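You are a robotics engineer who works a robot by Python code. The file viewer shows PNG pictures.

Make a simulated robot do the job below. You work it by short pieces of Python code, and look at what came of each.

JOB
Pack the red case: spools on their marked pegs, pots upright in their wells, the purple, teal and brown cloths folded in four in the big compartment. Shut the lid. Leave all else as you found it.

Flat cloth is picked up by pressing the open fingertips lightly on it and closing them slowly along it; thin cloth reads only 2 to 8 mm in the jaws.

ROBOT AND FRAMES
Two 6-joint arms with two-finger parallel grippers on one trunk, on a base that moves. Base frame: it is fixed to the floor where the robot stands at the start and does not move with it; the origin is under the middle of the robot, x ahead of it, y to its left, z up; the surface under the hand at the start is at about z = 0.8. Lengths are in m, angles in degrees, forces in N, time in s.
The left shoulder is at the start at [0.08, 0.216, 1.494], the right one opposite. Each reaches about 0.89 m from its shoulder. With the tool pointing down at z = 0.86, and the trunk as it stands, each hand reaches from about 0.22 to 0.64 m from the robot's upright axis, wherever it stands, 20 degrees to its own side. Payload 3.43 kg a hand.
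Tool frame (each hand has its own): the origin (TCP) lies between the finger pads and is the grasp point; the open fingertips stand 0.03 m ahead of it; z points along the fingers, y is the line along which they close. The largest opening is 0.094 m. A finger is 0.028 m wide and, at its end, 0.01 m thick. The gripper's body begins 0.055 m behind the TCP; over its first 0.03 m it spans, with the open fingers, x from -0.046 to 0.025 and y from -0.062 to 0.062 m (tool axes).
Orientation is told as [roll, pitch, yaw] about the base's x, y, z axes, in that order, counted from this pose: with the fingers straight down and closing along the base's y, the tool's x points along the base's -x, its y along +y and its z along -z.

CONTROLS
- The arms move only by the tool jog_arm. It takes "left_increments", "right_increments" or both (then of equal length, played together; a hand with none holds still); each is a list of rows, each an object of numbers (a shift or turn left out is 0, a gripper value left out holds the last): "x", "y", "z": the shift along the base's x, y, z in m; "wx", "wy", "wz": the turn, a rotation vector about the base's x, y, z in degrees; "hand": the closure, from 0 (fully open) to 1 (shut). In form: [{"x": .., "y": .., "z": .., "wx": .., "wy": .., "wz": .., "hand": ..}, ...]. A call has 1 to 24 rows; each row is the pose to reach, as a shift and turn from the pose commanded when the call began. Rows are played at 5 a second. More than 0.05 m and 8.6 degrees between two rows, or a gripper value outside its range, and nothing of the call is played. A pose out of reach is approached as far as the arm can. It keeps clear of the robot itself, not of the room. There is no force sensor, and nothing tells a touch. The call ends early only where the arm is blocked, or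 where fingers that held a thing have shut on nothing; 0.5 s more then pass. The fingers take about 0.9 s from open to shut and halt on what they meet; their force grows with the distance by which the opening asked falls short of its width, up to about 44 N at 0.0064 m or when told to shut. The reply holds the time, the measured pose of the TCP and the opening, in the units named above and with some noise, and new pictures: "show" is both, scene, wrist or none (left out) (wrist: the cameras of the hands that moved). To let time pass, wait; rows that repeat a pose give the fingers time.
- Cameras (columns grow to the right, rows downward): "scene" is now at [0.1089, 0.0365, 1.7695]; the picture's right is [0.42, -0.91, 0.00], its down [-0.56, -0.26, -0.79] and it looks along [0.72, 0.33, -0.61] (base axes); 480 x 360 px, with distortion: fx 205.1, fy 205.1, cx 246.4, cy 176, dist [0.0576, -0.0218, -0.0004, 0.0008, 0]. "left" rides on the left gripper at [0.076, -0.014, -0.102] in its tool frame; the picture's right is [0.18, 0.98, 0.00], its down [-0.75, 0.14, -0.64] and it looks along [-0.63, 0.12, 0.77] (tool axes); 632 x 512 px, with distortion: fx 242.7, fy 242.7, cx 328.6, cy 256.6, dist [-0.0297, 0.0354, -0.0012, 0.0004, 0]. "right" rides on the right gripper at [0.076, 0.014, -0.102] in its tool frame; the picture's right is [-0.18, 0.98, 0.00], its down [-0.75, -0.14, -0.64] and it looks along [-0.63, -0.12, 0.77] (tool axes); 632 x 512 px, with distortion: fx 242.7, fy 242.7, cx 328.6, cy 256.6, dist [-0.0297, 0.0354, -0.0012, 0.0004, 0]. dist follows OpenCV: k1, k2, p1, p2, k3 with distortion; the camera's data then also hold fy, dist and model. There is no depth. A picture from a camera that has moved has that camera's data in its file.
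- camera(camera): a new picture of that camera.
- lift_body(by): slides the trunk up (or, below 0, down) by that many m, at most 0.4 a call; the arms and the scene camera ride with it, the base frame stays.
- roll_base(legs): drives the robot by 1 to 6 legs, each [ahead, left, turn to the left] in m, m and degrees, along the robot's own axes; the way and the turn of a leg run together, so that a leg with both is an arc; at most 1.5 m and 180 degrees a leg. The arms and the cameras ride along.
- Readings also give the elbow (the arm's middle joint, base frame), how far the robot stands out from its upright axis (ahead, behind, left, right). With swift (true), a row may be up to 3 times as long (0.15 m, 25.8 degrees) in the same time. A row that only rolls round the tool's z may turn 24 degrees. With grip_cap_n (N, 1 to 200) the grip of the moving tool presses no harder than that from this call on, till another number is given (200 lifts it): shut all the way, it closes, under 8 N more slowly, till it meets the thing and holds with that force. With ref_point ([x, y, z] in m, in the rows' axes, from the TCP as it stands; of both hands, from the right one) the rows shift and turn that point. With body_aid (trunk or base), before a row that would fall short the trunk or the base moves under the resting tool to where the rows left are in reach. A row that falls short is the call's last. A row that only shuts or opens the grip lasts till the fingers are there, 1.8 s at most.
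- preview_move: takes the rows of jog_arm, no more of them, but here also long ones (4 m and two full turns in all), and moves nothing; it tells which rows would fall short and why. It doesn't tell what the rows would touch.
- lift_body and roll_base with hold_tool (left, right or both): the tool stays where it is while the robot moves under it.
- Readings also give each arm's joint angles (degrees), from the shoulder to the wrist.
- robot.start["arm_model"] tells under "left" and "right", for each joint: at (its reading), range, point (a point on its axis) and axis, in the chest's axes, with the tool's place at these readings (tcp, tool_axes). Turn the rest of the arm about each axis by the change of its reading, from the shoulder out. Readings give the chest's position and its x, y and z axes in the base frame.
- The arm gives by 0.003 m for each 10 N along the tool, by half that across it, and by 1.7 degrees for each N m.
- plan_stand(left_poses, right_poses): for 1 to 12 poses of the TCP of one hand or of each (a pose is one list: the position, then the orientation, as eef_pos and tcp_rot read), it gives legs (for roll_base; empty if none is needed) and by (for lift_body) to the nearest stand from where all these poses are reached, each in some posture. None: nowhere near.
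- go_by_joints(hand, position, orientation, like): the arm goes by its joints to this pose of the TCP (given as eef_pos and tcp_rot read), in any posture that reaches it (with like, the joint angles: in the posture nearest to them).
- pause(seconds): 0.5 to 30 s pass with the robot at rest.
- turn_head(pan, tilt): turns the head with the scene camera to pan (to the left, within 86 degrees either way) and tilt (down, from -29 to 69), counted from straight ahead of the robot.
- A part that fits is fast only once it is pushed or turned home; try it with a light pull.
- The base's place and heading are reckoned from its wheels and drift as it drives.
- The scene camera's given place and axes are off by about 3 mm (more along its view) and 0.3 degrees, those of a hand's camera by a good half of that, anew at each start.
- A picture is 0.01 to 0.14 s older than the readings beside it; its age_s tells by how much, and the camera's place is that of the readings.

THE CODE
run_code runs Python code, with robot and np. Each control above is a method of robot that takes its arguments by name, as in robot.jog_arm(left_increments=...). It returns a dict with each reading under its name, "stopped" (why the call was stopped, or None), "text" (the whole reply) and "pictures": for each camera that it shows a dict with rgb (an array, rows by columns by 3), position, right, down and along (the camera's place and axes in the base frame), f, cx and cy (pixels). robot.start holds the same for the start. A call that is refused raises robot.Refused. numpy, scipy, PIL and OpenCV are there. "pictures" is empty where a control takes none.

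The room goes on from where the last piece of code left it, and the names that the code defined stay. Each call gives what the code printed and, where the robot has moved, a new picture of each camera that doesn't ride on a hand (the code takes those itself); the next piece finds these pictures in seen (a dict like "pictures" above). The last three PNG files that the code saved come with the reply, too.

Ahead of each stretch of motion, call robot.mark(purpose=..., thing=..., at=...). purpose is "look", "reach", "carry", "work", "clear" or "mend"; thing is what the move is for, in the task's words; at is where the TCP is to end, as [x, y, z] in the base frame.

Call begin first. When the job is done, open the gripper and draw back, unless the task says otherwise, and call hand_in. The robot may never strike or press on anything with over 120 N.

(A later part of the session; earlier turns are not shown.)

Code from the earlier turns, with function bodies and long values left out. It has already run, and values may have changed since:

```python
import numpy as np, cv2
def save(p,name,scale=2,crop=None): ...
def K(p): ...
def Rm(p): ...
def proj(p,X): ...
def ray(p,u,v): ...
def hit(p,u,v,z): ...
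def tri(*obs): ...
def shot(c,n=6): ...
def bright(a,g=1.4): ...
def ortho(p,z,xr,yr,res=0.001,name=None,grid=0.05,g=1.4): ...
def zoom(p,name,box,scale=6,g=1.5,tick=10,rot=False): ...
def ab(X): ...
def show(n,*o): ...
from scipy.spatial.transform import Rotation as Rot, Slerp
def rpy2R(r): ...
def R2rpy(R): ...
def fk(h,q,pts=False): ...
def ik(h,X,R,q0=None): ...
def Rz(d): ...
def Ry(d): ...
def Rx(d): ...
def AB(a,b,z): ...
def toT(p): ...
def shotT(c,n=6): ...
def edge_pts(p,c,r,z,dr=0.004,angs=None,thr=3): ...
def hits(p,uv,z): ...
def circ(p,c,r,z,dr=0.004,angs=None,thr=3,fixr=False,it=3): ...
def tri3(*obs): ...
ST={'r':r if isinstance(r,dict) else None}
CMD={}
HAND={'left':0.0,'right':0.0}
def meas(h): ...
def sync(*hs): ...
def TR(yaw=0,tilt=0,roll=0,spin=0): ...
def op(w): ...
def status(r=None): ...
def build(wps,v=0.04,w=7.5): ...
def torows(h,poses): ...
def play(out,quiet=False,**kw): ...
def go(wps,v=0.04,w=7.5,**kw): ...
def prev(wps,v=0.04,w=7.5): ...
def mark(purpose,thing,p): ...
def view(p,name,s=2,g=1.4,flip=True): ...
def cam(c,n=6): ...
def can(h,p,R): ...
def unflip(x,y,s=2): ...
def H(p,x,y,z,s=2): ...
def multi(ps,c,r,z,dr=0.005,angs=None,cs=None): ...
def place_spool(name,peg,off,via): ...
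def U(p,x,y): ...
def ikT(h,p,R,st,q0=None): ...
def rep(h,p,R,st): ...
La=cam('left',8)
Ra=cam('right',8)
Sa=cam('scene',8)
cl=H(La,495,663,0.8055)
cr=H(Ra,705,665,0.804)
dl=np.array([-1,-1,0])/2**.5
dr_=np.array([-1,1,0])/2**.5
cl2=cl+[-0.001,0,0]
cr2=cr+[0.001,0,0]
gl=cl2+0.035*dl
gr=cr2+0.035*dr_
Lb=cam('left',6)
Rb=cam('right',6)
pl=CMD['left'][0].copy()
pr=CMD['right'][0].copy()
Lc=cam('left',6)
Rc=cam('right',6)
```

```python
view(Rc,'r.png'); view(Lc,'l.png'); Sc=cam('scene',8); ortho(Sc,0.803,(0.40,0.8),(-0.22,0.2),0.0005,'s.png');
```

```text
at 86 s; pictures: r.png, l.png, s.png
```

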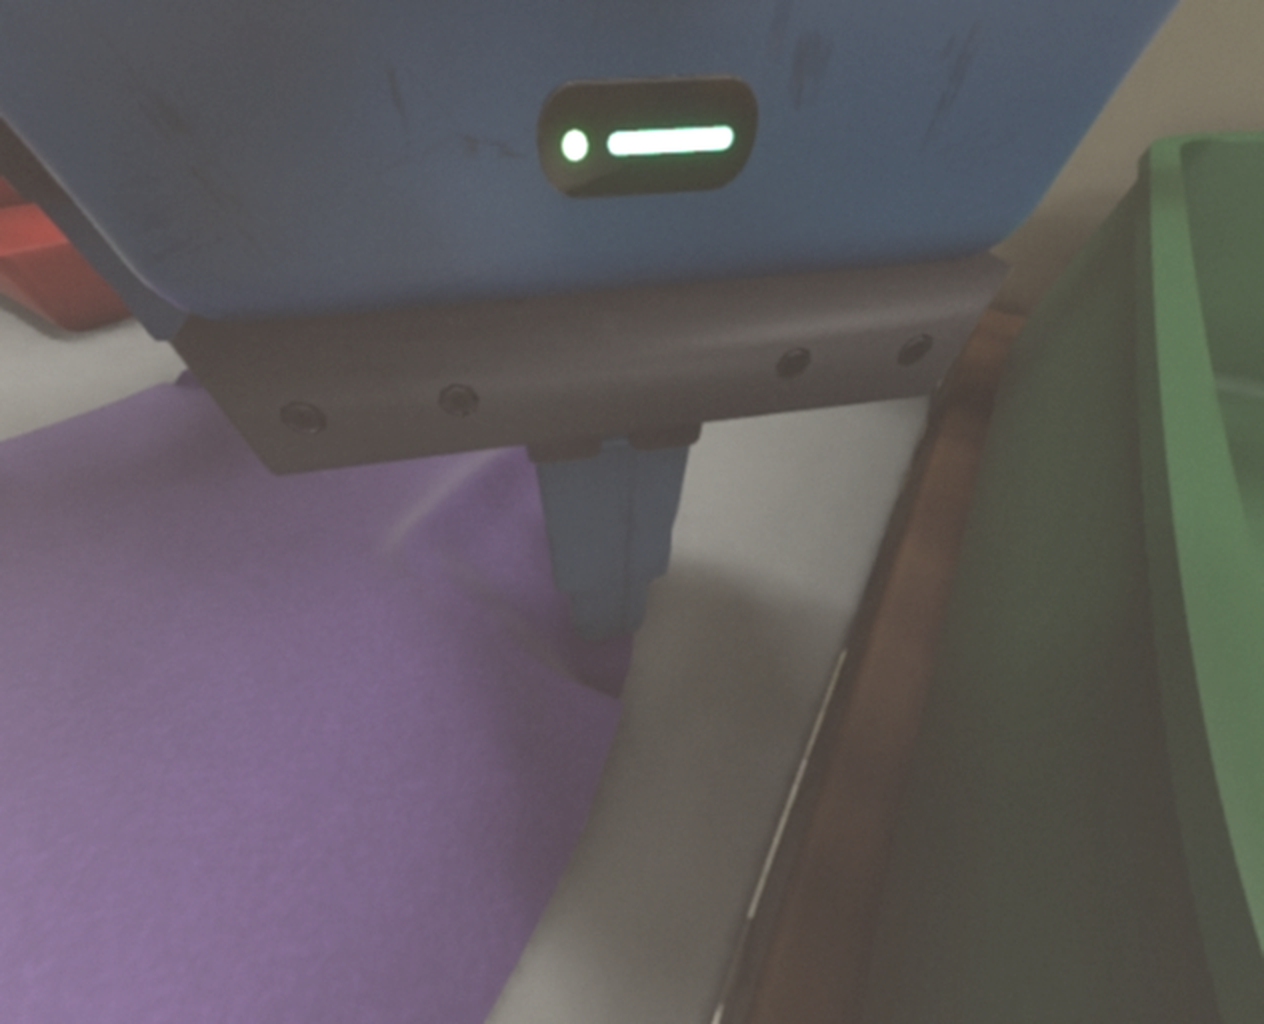

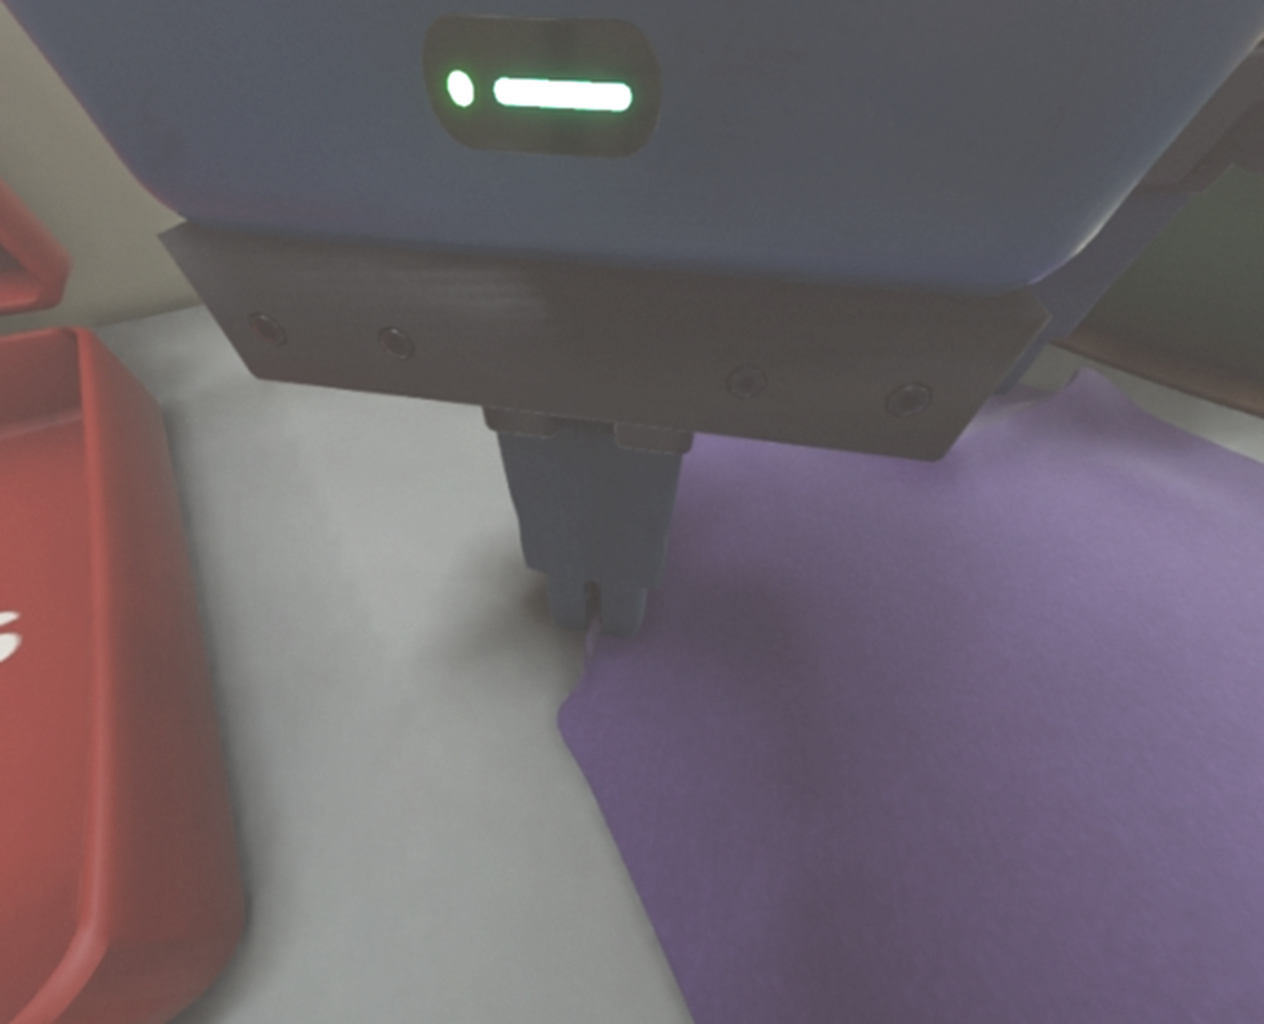

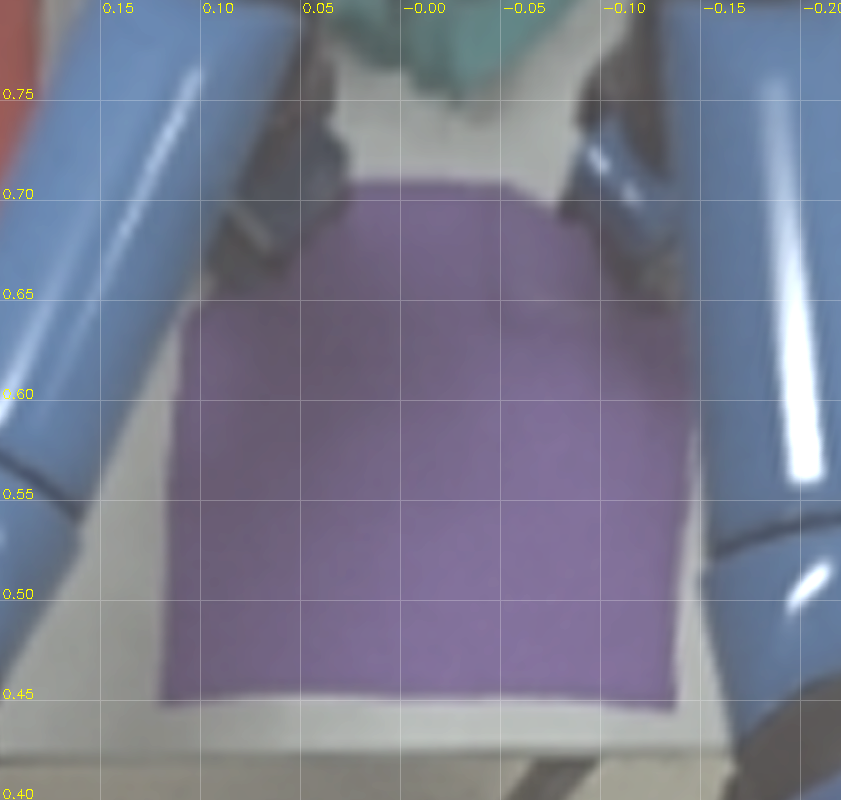

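```python
mark('mend','purple cloth, far right corner',pr)
# small roll about the finger's width axis so that the inner finger is not the higher one
def rollin(R,d,deg):  # lower the finger that lies in direction d
    ax=np.cross([0,0,1.],d); return Rot.from_rotvec(ax*np.radians(deg)).as_matrix()@R
Rr_=rollin(TR(45),dr_,0.6)
p0=CMD['right'][0].copy()
go([{'right':(np.r_[pr[:2]-0.001*dr_[:2],0.8305],None,op(0.04)),'n':5},{'right':(np.r_[pr[:2]-0.001*dr_[:2],0.829],Rr_),'n':2}])
Rd=cam('right',6); view(Rd,'r.png')
```

```text
7 rows
left [0.6677 0.0828 0.832 ] rpy [  0.1   0.  -44.8] open 0.0026 err [-0.8  1.6  1. ] q [-24.0, 20.7, 0.0, 68.8, -0.1, -89.5, -20.8]
right [ 0.677  -0.1213  0.8315] rpy [-0.6  0.2 45. ] open 0.04 err [-0.2  1.4  2.5] q [-4.4, 14.9, 0.0, 77.0, -0.6, -91.7, -40.6]
t 87.9 chest [0.1492 0.0623 1.4029] stopped None
at 88 s; pictures: scene, r.png
```

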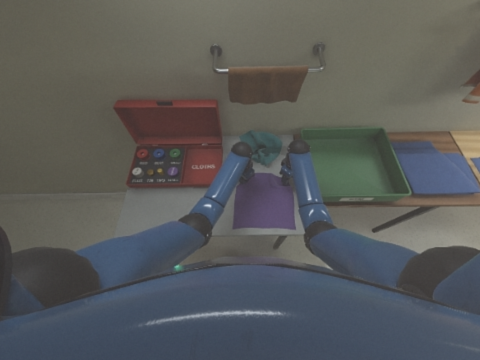

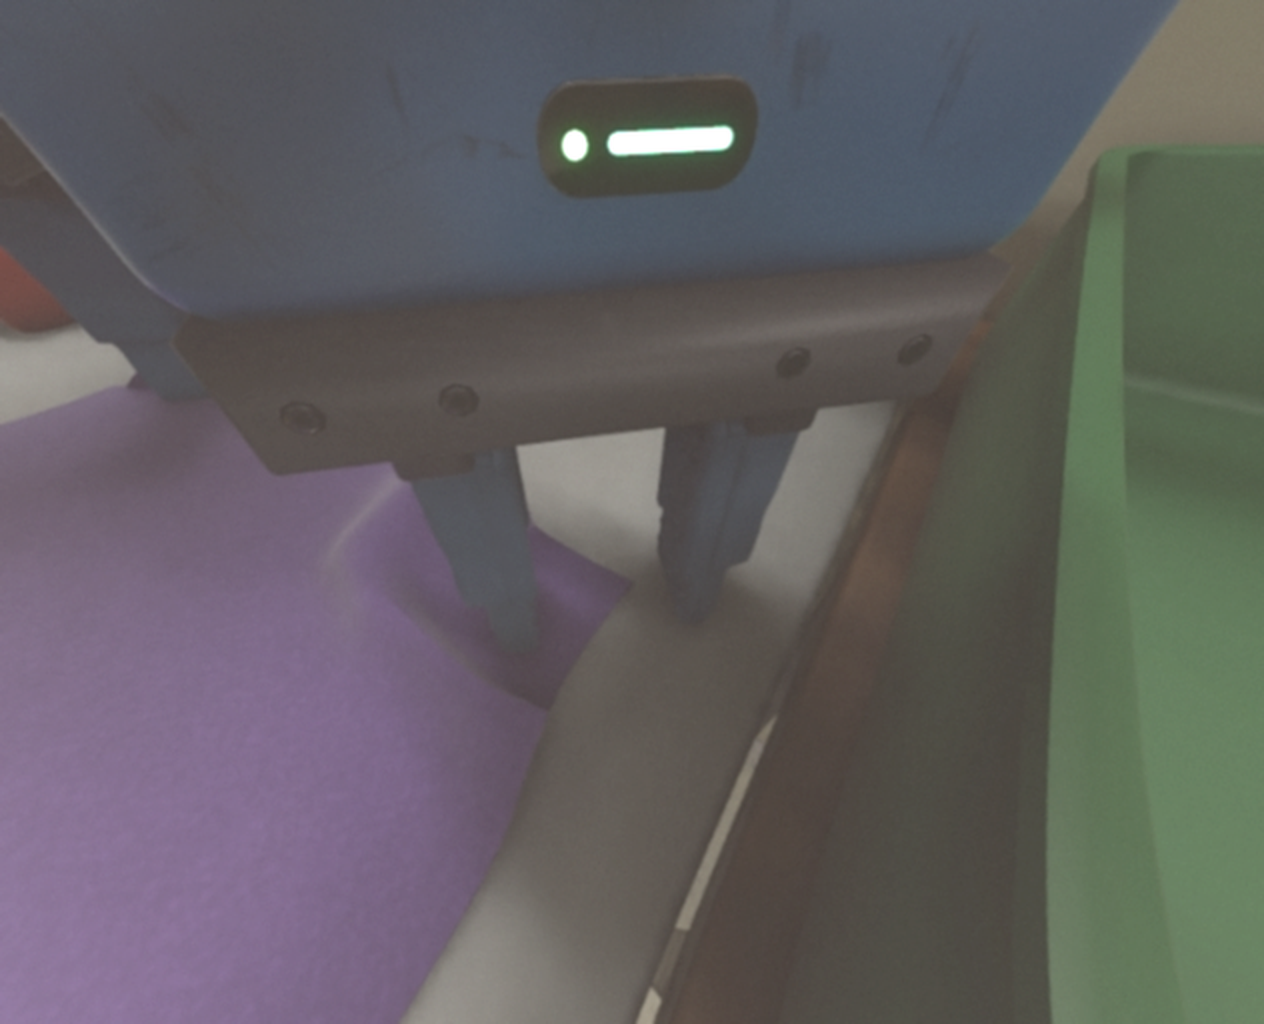

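```python
go([{'right':(None,None,1.0),'n':8},{'right':(None,),'n':1}])
Rd=cam('right',6); view(Rd,'r.png'); zoom(Rd,'z.png',(220,120,450,290),5,g=1.8,rot=True,tick=0)
```

```text
9 rows
left [0.6678 0.0828 0.832 ] rpy [  0.    0.1 -44.8] open 0.0026 err [-0.7  1.7  1. ] q [-24.0, 20.7, 0.0, 68.8, 0.0, -89.5, -20.8]
right [ 0.6772 -0.1218  0.8314] rpy [-0.6 -0.1 45.1] open 0.002 err [-0.1  0.9  2.4] q [-4.2, 14.8, 0.0, 77.2, -0.4, -91.6, -40.9]
t 101.7 chest [0.1496 0.0625 1.4028] stopped None
at 102 s; pictures: scene, r.png, z.png
```

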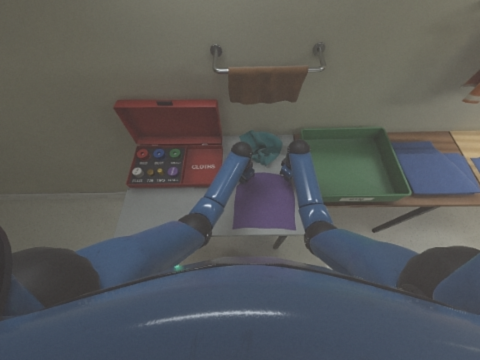

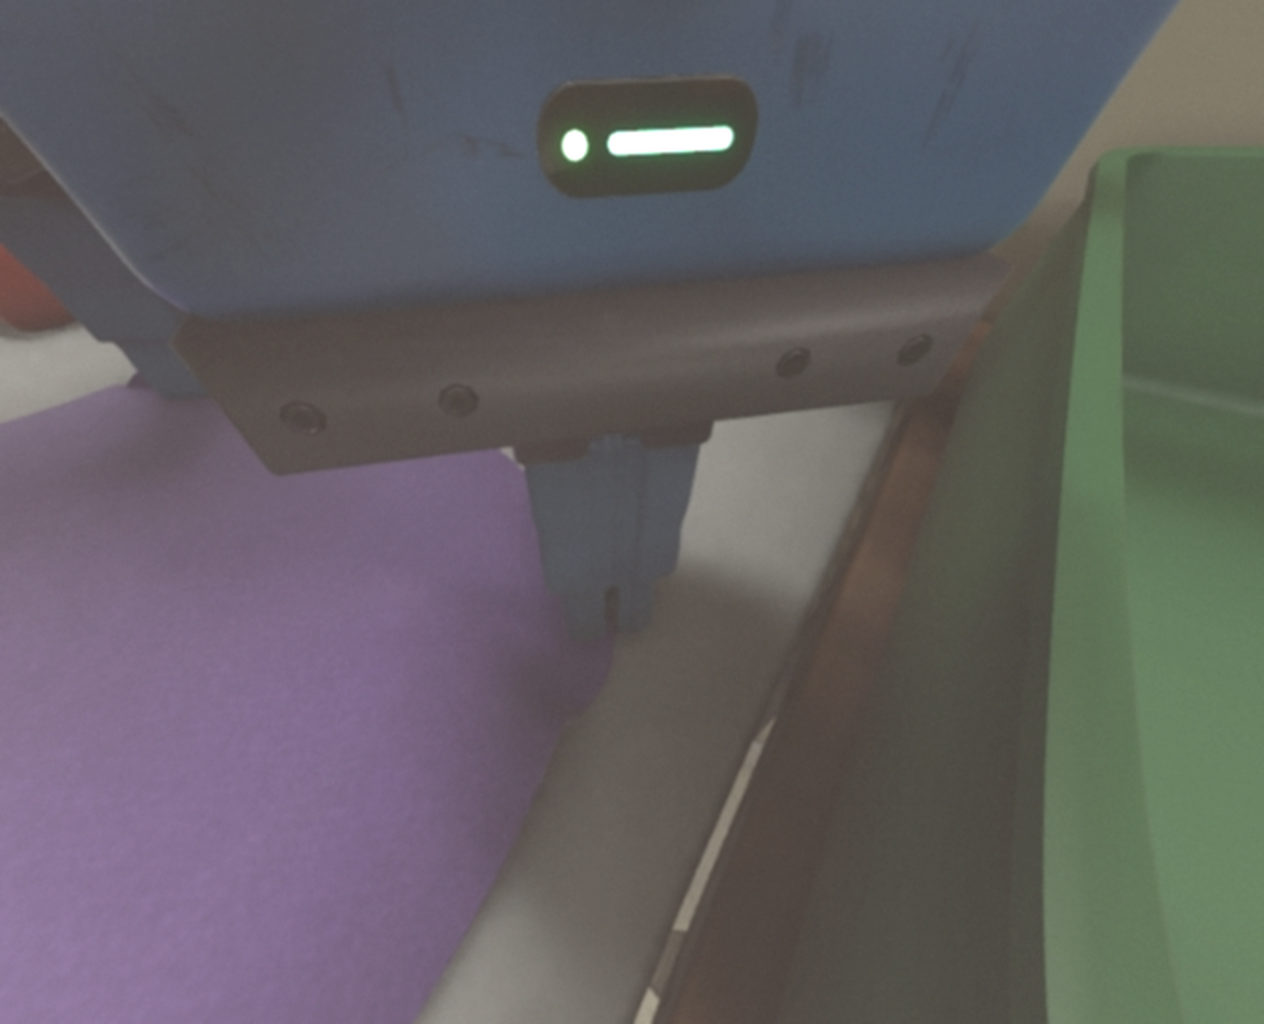

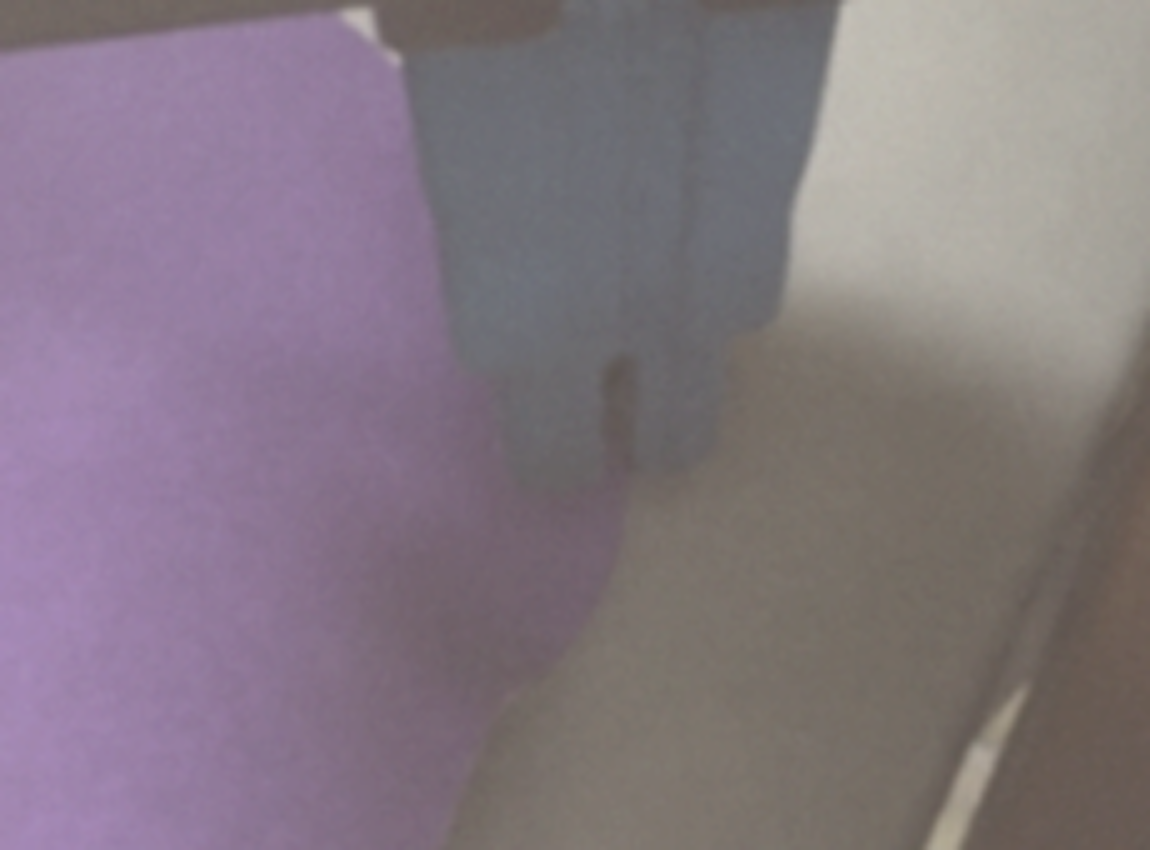

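```python
def tip2tcp(t,R): return np.array(t,float)-R@np.array([0,0,0.03])
def tipof(h,cmd=False):
    p,R=CMD[h] if cmd else meas(h); return p+R@np.array([0,0,0.03])
def mask(im,col):
    im=im.astype(float); r,g,b=im[...,0],im[...,1],im[...,2]
    if col=='purple': return (b-g>0.14*g)&(r-g>0.04*g)
    if col=='teal': return (g-r>0.15*g)&(b-r>0.13*g)
    if col=='brown': return (r-b>0.3*r)&(g-b>0.08*r)&(r-g<0.35*r)&(r-g>0.12*r)
def corners(p,col,z,xr,yr,res=0.001):
    im=ortho(p,z,xr,yr,res,grid=0,g=1); m=mask(cv2.GaussianBlur(im,(3,3),0),col).astype(np.uint8)
    m=cv2.morphologyEx(m,cv2.MORPH_OPEN,np.ones((3,3),np.uint8)); n,lab,stt,_=cv2.connectedComponentsWithStats(m); k=1+np.argmax(stt[1:,4]); I,J=np.nonzero(lab==k)
    A=xr[1]-I*res; B=yr[1]-J*res
    return {nm:np.array([A[i],B[i]]) for nm,i in dict(FL=np.argmax(A+B),FR=np.argmax(A-B),NL=np.argmax(-A+B),NR=np.argmax(-A-B)).items()}
Sd=cam('scene',8); print(corners(Sa,'purple',0.803,(0.4,0.75),(-0.2,0.2)),corners(Sd,'purple',0.803,(0.4,0.75),(-0.2,0.2)))
sync()
def arc(t0,t1,yaw,tilts,hmax):
    out=[]
    for s,hh,tl in zip([0.04,0.22,0.5,0.78,0.96,1.0],[0.3,0.75,1,0.78,0.36,0],tilts):
        t=t0+(t1-t0)*s; t[2]=max(t0[2]+hh*hmax,t1[2]) if s>0.5 else t0[2]+hh*hmax
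        R=TR(0,tl,0,yaw); out.append((tip2tcp(t,R),R))
    return out
tl=[3,10,20,30,38,40]
AL=arc(tipof('left'),np.array([0.484,0.084,0.820]),-45,tl,0.080); AR=arc(tipof('right'),np.array([0.467,-0.117,0.820]),45,tl,0.088)
wp=[{'left':a,'right':b} for a,b in zip(AL,AR)]
prev(wp,v=0.022)
```

```text
{'FL': array([0.702, 0.101]), 'FR': array([ 0.699, -0.143]), 'NL': array([0.447, 0.11 ]), 'NR': array([ 0.447, -0.143])} {'FL': array([0.643, 0.103]), 'FR': array([ 0.687, -0.111]), 'NL': array([0.453, 0.117]), 'NR': array([ 0.448, -0.136])}
14 rows: every row is in reach
at 102 s; pictures: scene
```

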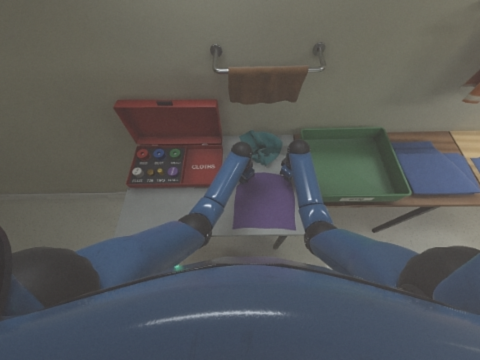

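```python
AL=arc(tipof('left'),np.array([0.487,0.085,0.820]),-45,tl,0.080); AR=arc(tipof('right'),np.array([0.469,-0.116,0.820]),45,tl,0.088)
wp=[{'left':a,'right':b} for a,b in zip(AL,AR)]
mark('work','purple cloth: first fold',AR[-1][0])
go(wp,v=0.02)
Le=cam('left',6); Re=cam('right',6); Se=cam('scene',8); view(Le,'l.png'); view(Re,'r.png'); ortho(Se,0.806,(0.38,0.8),(-0.22,0.2),0.0005,'s.png');
```

```text
15 rows
left [0.468  0.085  0.8413] rpy [ 30.7 -27.2 -53.1] open 0.0026 err [ 0.2  0.  -1.7] q [-61.0, -21.2, 0.0, 108.3, -36.8, -69.1, 23.5]
right [ 0.4489 -0.1159  0.8415] rpy [-30.8 -26.9  52.5] open 0.0017 err [-0.9  0.1 -1.5] q [-23.8, -40.5, 0.0, 118.0, -22.9, -42.5, -9.1]
t 105.3 chest [0.1502 0.0622 1.4028] stopped None
at 105 s; pictures: scene, l.png, r.png, s.png
```

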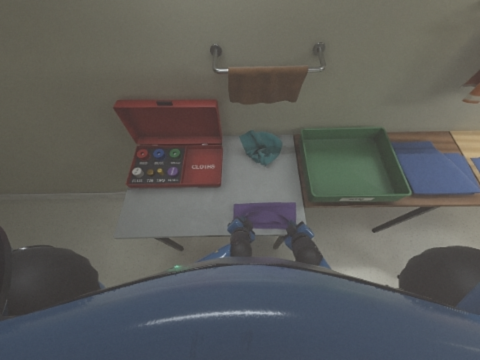

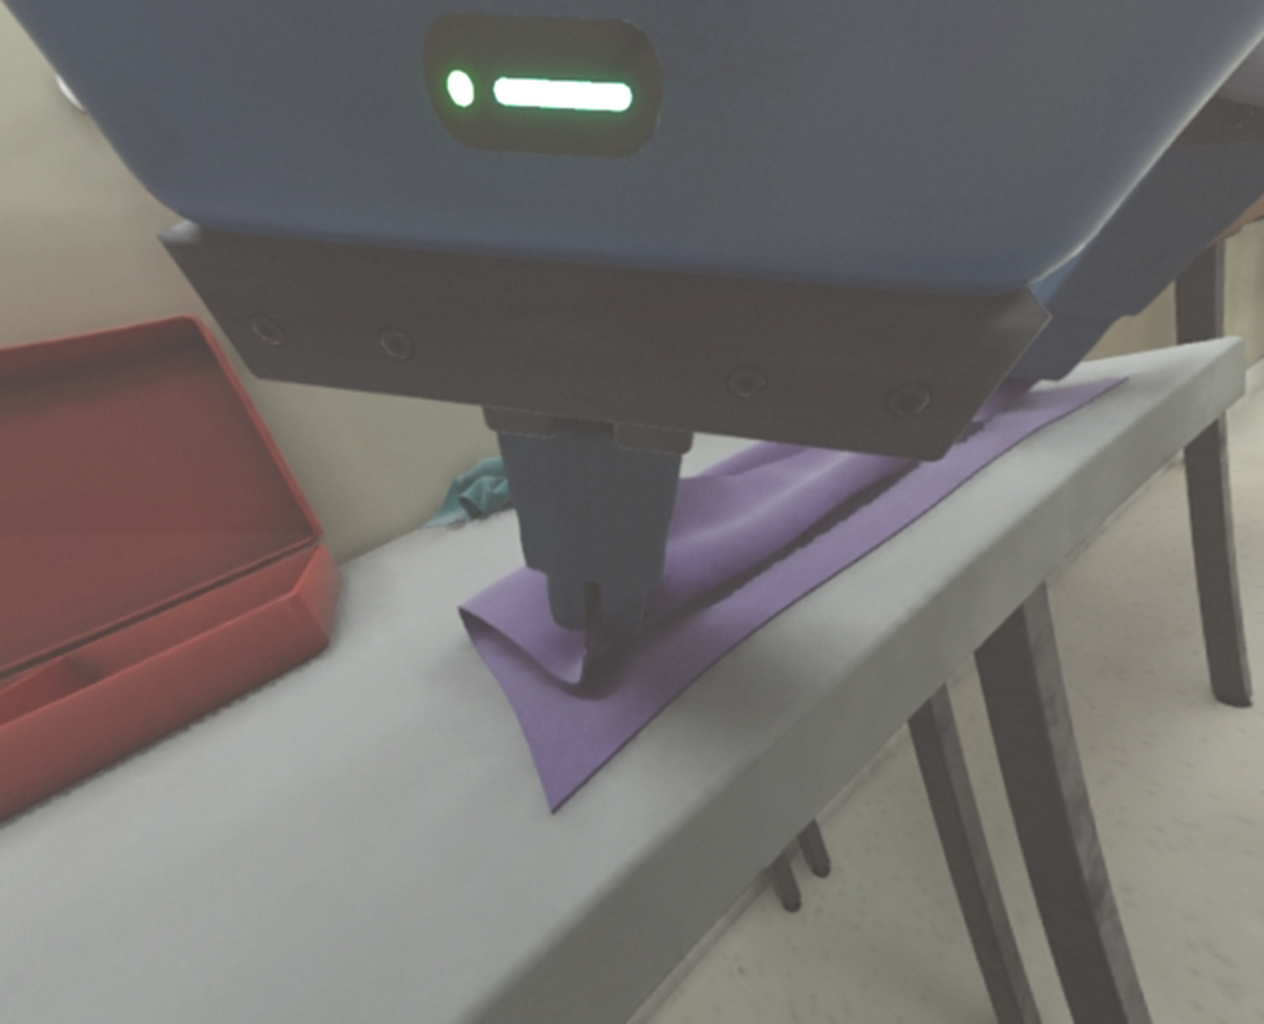

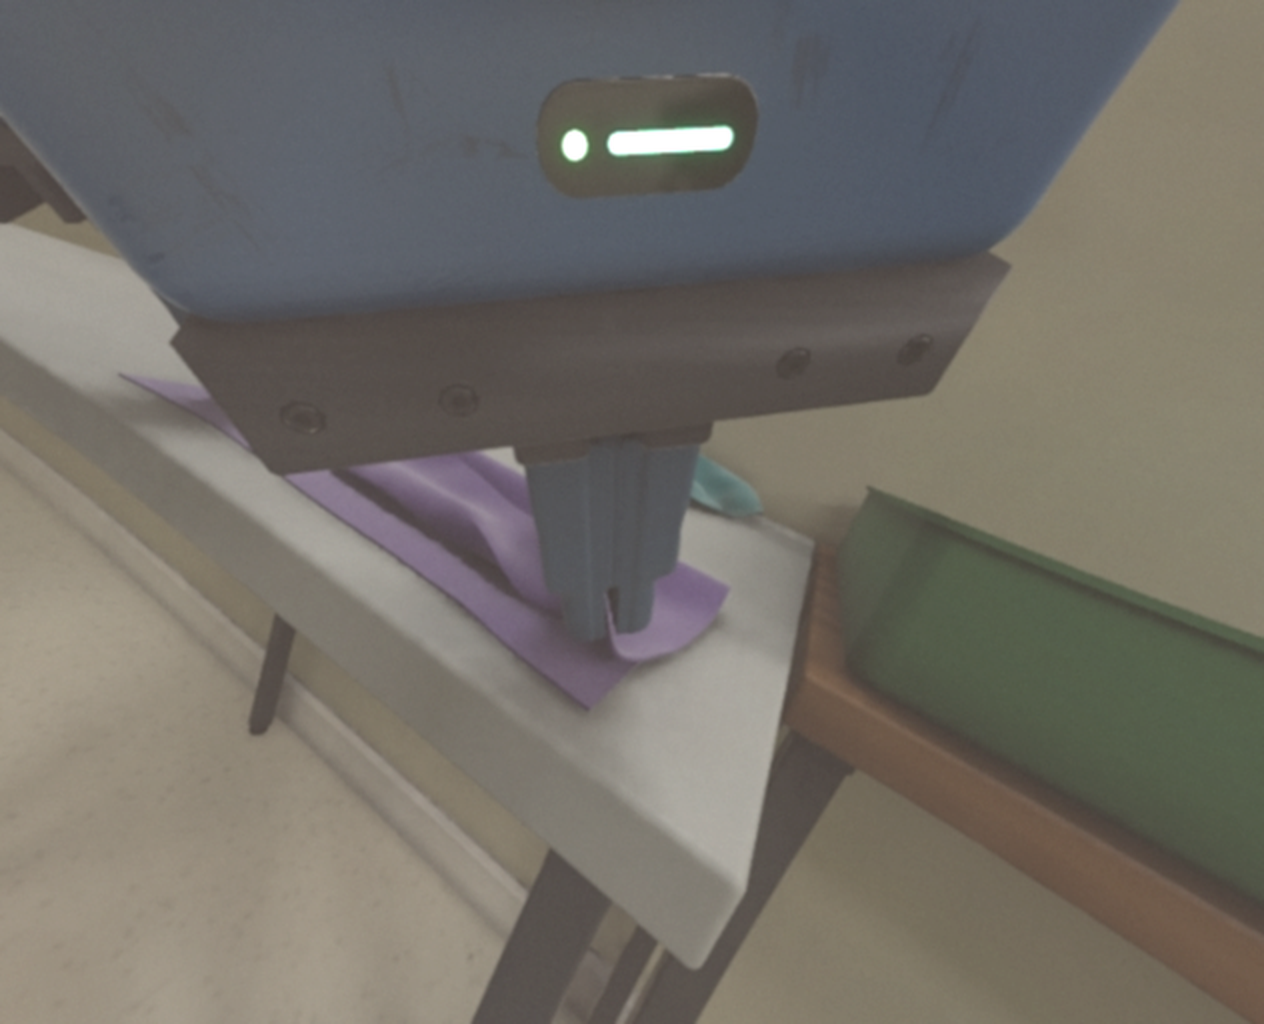

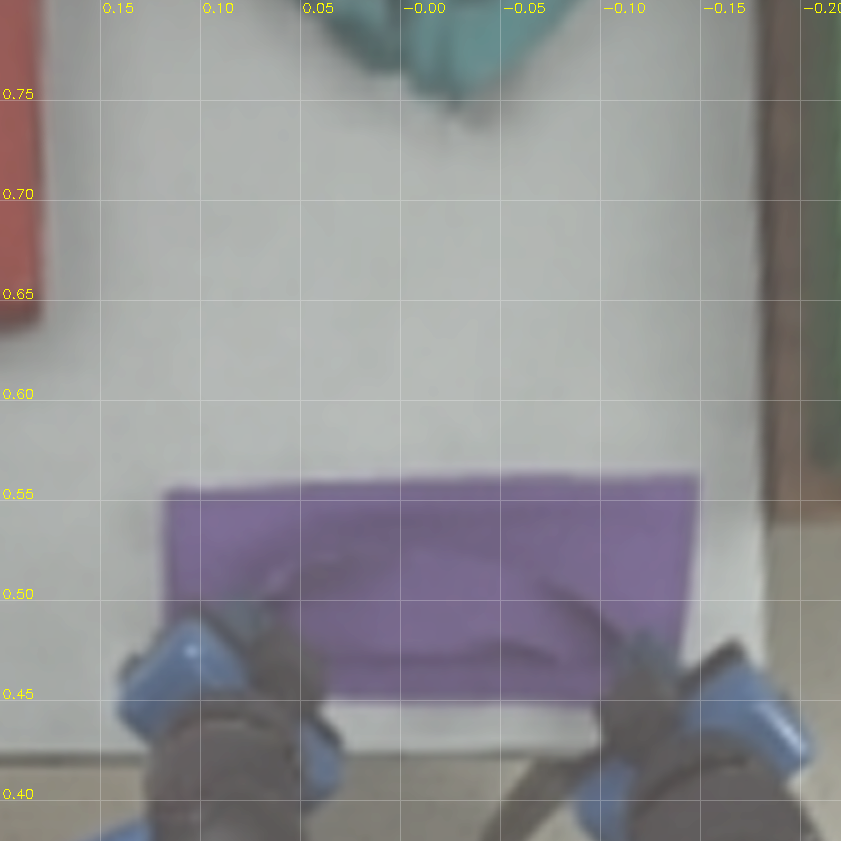

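```python
zoom(Le,'l.png',(60,95,420,330),3.5,g=1.9,rot=True,tick=0); zoom(Re,'r.png',(250,145,580,335),3.8,g=1.9,rot=True,tick=0)
print('L corner',H(Le,555,812,0.805),'fold',H(Le,460,607,0.81),'low',H(Le,580,683,0.81), 'NR',H(Le,1128,377,0.805))
print('R corner',H(Re,590,710,0.804),'fold',H(Re,728,588,0.809),'low',H(Re,630,660,0.812))
print('NR',tri(U(Le,1128,377),U(Re,590,710)),'NL',tri(U(Le,555,812),U(Re,118,374)))
print('edge shadow',H(Le,800,545,0.807),H(Le,700,605,0.807),H(Re,430,525,0.806),H(Re,500,580,0.806))
```

```text
L corner [0.4396 0.1282 0.805 ] fold [0.5723 0.1215 0.81  ] low [0.4655 0.108  0.81  ] NR [ 0.4387 -0.1292  0.805 ]
R corner [ 0.4352 -0.1355  0.804 ] fold [ 0.5661 -0.1413  0.809 ] low [ 0.4522 -0.1358  0.812 ]
NR (array([ 0.4397, -0.1346,  0.8024]), [0.0013430044140697603, 0.0013430044140697722]) NL (array([0.4427, 0.1282, 0.8003]), [0.0015362329154834696, 0.0015362329154832394])
edge shadow [0.4654 0.0248 0.807 ] [0.4692 0.0649 0.807 ] [ 0.4659 -0.0443  0.806 ] [ 0.4604 -0.0838  0.806 ]
at 105 s; pictures: l.png, r.png
```

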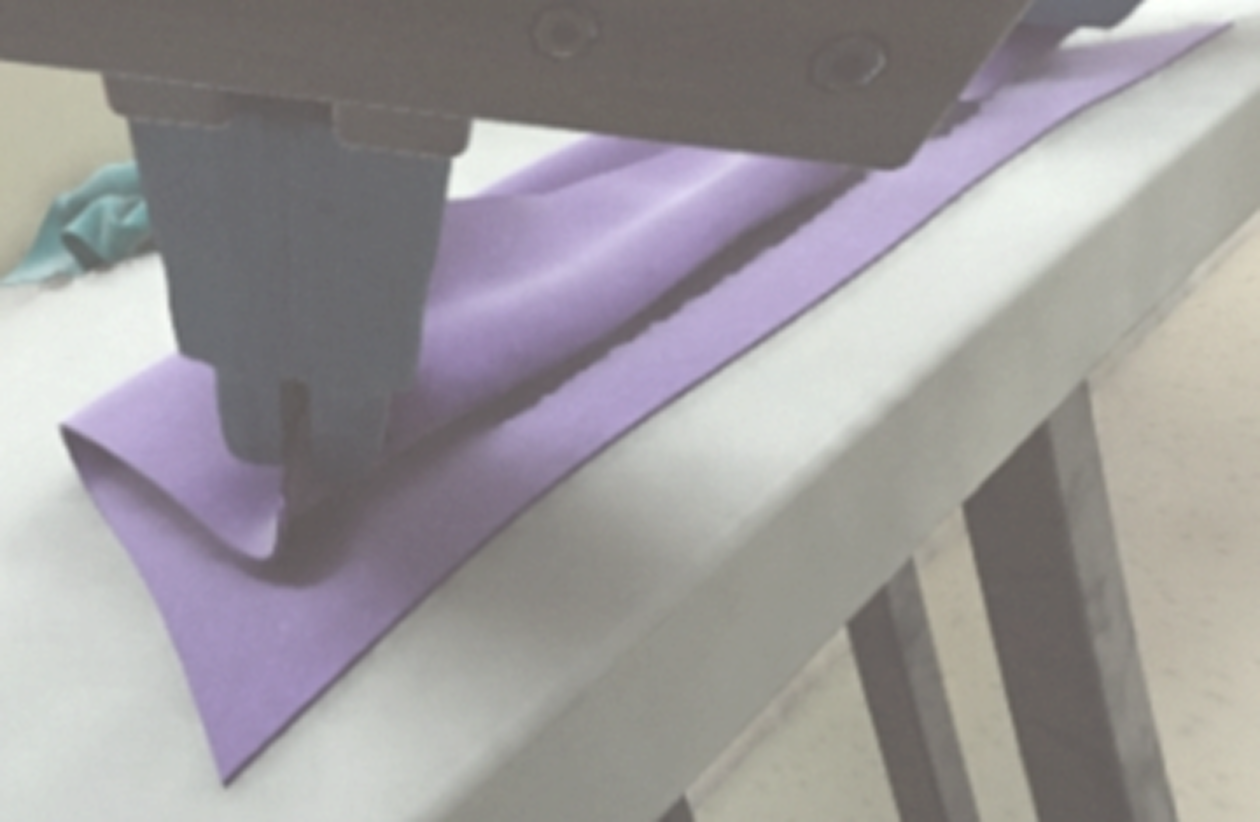

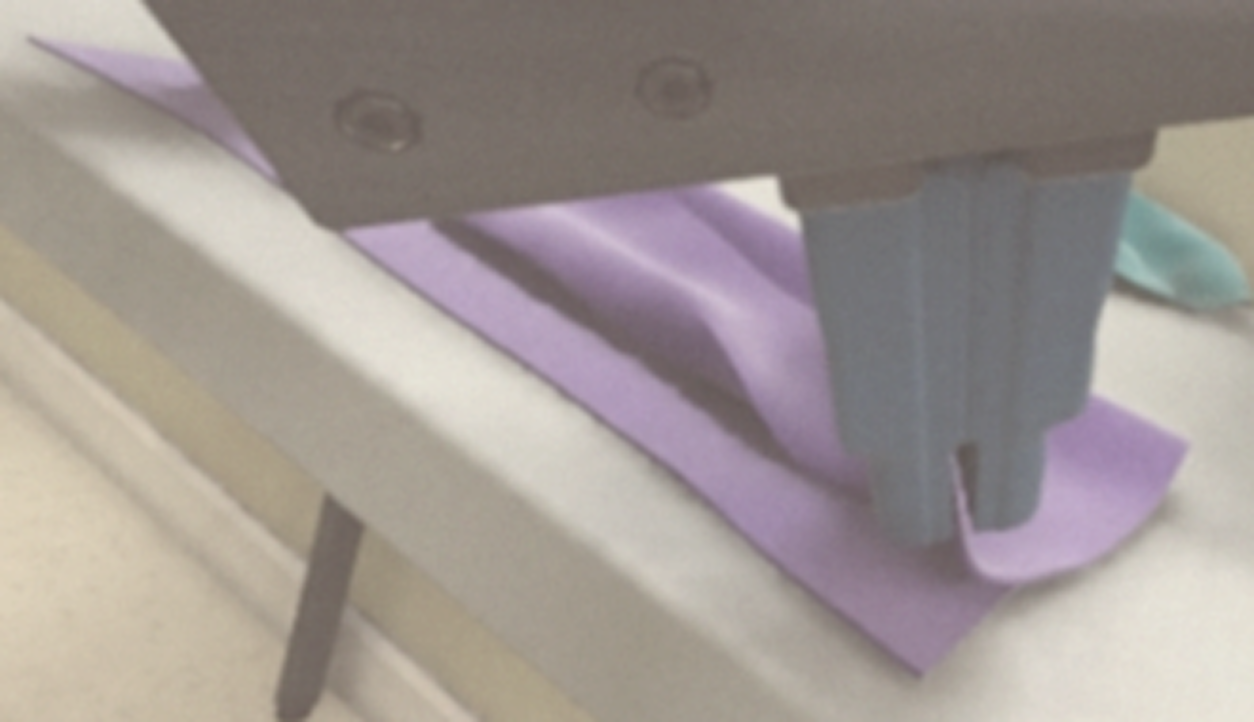

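```python
tL=tipof('left',True); tR=tipof('right',True)
RL=TR(0,52,0,-45); RR=TR(0,52,0,45)
wp=[{'left':(tip2tcp(tL+[0.018,0.006,0.032],RL),RL),'right':(tip2tcp(tR+[0.02,-0.004,0.032],RR),RR),'n':5}]
prev(wp)
mark('mend','purple cloth: curled edge',wp[0]['right'][0])
go(wp)
Le=cam('left',6); Re=cam('right',6); Se=cam('scene',8); zoom(Le,'l.png',(40,55,420,330),3.3,g=1.9,rot=True,tick=0); zoom(Re,'r.png',(230,85,600,335),3.4,g=1.9,rot=True,tick=0); ortho(Se,0.806,(0.38,0.7),(-0.22,0.2),0.0005,'s.png');
```

```text
5 rows: left hand would fall short: row 2, 3, 4, 5 (row 2: the arm would meet the robot's body; short by 0.004 m and 1.0 degrees; no clear posture reaches the last pose from here; it does with the base -0.071 m ahead and 0.071 to the left; it does with the tool turned by [-9.0, 8.0, -8.0] degrees about the base axes; with body_aid the robot looks for a place from which the rows are in reach)
5 rows
left [0.4712 0.0866 0.8492] rpy [ 33.8 -29.2 -54.1] open 0.0026 err [-10.1  -4.4 -21.3] q [-62.3, -21.7, 0.0, 108.6, -40.7, -68.8, 26.3]
right [ 0.4557 -0.1168  0.8524] rpy [-35.  -29.7  54.5] open 0.0017 err [ -9.6   3.2 -18.1] q [-24.5, -41.3, 0.0, 118.2, -28.1, -38.5, -4.3]
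t 106.2 chest [0.15   0.062  1.4028] stopped None
at 106 s; pictures: scene, l.png, r.png, s.png
```

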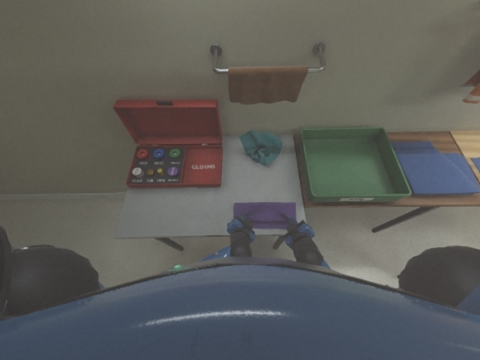

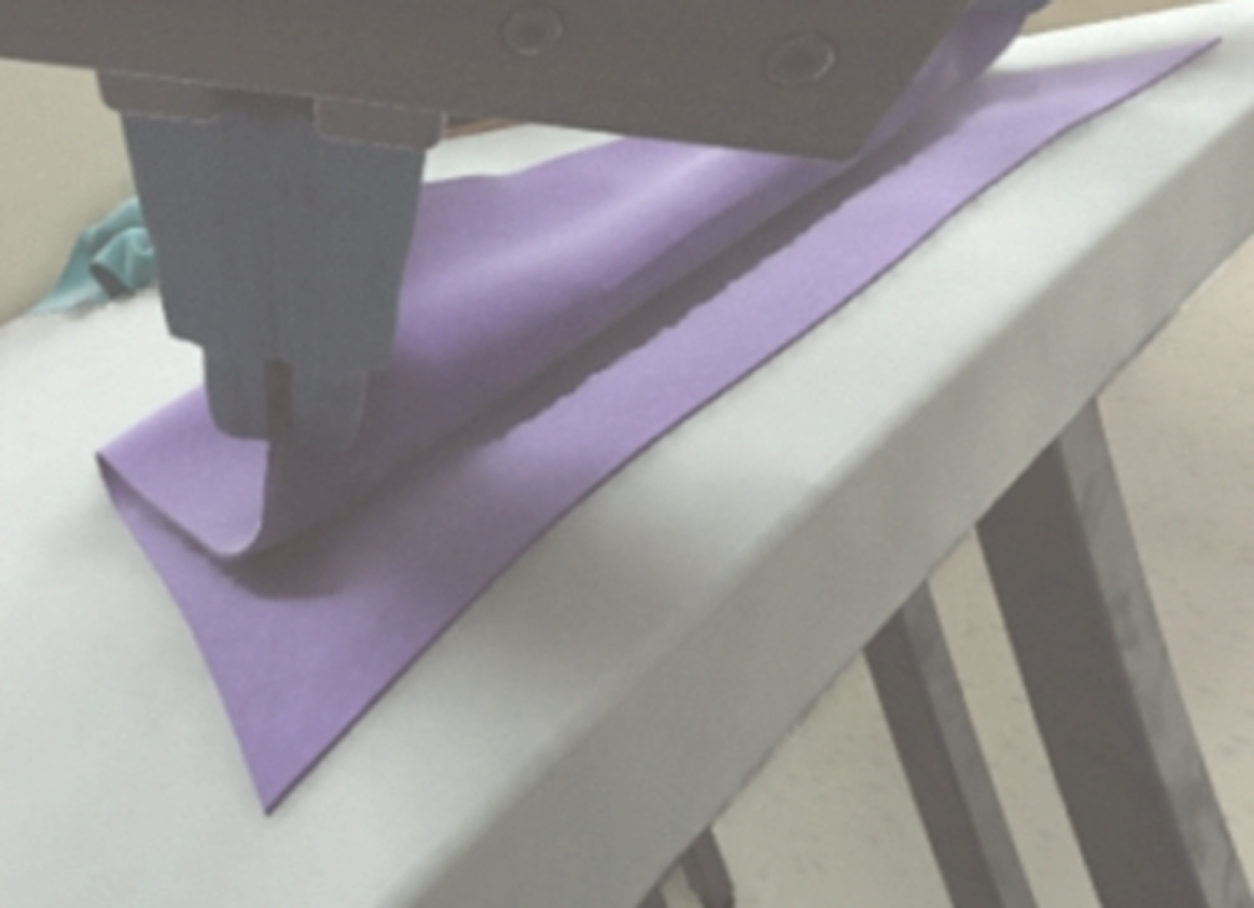

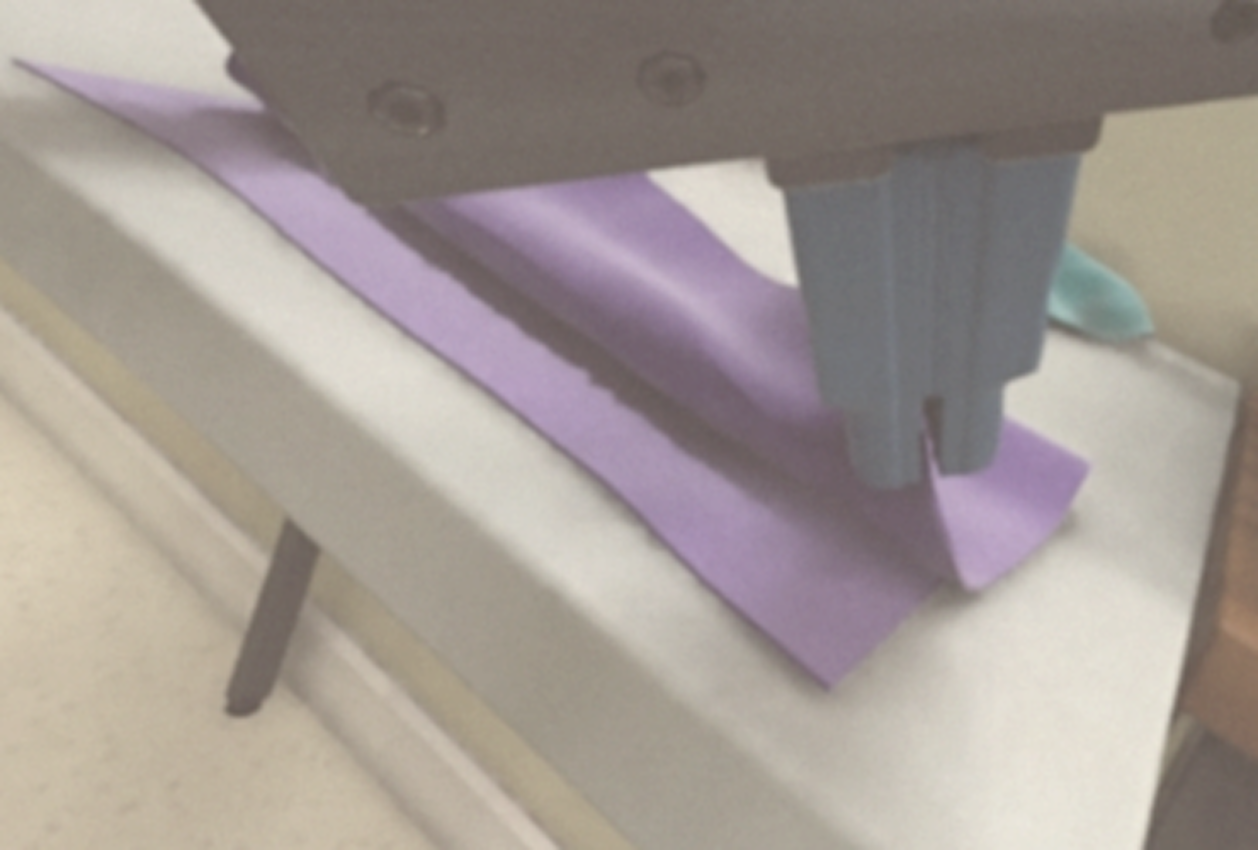

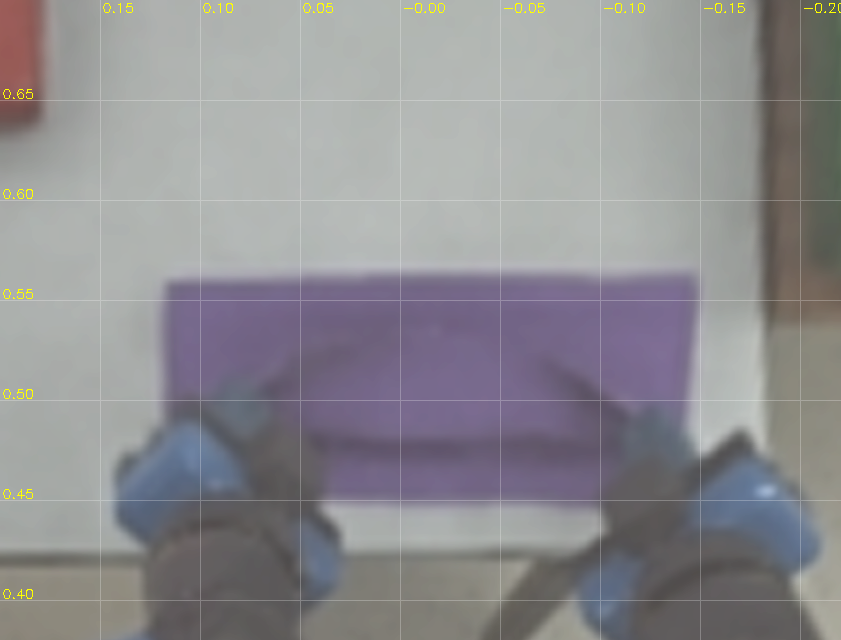

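```python
def play(out,quiet=False,**kw):
    N=len(next(iter(out.values()))); k=int(np.ceil(N/24)); cuts=[round(i*N/k) for i in range(k+1)]
    for i0,i1 in zip(cuts,cuts[1:]):
        r=robot.jog_arm(**{h+'_increments':torows(h,o[i0:i1]) for h,o in out.items()},**kw); ST['r']=r
        for h,o in out.items(): CMD[h]=(o[i1-1][0],o[i1-1][1]); HAND[h]=o[i1-1][2]
        if r['stopped'] or any(np.linalg.norm(meas(h)[0]-CMD[h][0])>0.008 for h in out):
            print('STOPPED/SHORT',r['text']); status(); sync(*out.keys()); return False
    if not quiet: print(N,'rows'); status()
    return True
def check(wps,v=0.04,w=7.5):
    out=build(wps,v,w); N=len(next(iter(out.values()))); idx=np.unique(np.linspace(0,N-1,min(N,24)).round().astype(int))
    t=robot.preview_move(**{h+'_increments':torows(h,[o[i] for i in idx]) for h,o in out.items()})['text']
    ok='every row is in reach' in t and 'short' not in t
    if not ok: print('PREVIEW',N,t)
    return ok
def sgo(wps,v=0.04,w=7.5,**kw): return check(wps,v,w) and go(wps,v,w,**kw)
def TP(t,R,g=None): return (tip2tcp(t,R),R,g)
sync()
wp=[{'left':TP([0.486,0.087,0.819],TR(0,39,0,-45)),'right':TP([0.470,-0.117,0.819],TR(0,39,0,45)),'n':3},
    {'left':TP([0.481,0.090,0.819],TR(0,36,0,-45),op(0.016)),'right':TP([0.466,-0.119,0.819],TR(0,36,0,45),op(0.016)),'n':3},
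    {'left':TP([0.452,0.105,0.824],TR(0,22,0,-42),op(0.03)),'right':TP([0.440,-0.128,0.824],TR(0,22,0,42),op(0.03)),'n':4},
    {'left':TP([0.46,0.115,0.875],TR(0,12,0,-25),op(0.04)),'right':TP([0.455,-0.13,0.875],TR(0,12,0,25),op(0.04)),'n':3}]
mark('clear','purple cloth: first fold',wp[-1]['right'][0])
sgo(wp)
Le=cam('left',6); Re=cam('right',6); Se=cam('scene',8); view(Le,'l.png'); view(Re,'r.png'); ortho(Se,0.806,(0.38,0.7),(-0.22,0.2),0.0005,'s.png');
```

```text
13 rows
left [0.4543 0.1152 0.9044] rpy [  5.3 -11.4 -25.6] open 0.0403 err [0.5 0.2 0.1] q [-42.0, -17.3, 0.0, 124.5, -8.4, -97.7, 15.1]
right [ 0.4489 -0.1301  0.9036] rpy [ -5.1 -11.1  25.4] open 0.04 err [ 0.1 -0.1 -0.7] q [-7.5, -28.5, 0.0, 131.9, -1.5, -91.2, -17.7]
t 109.9 chest [0.15   0.0621 1.4028] stopped None
at 110 s; pictures: scene, l.png, r.png, s.png
```

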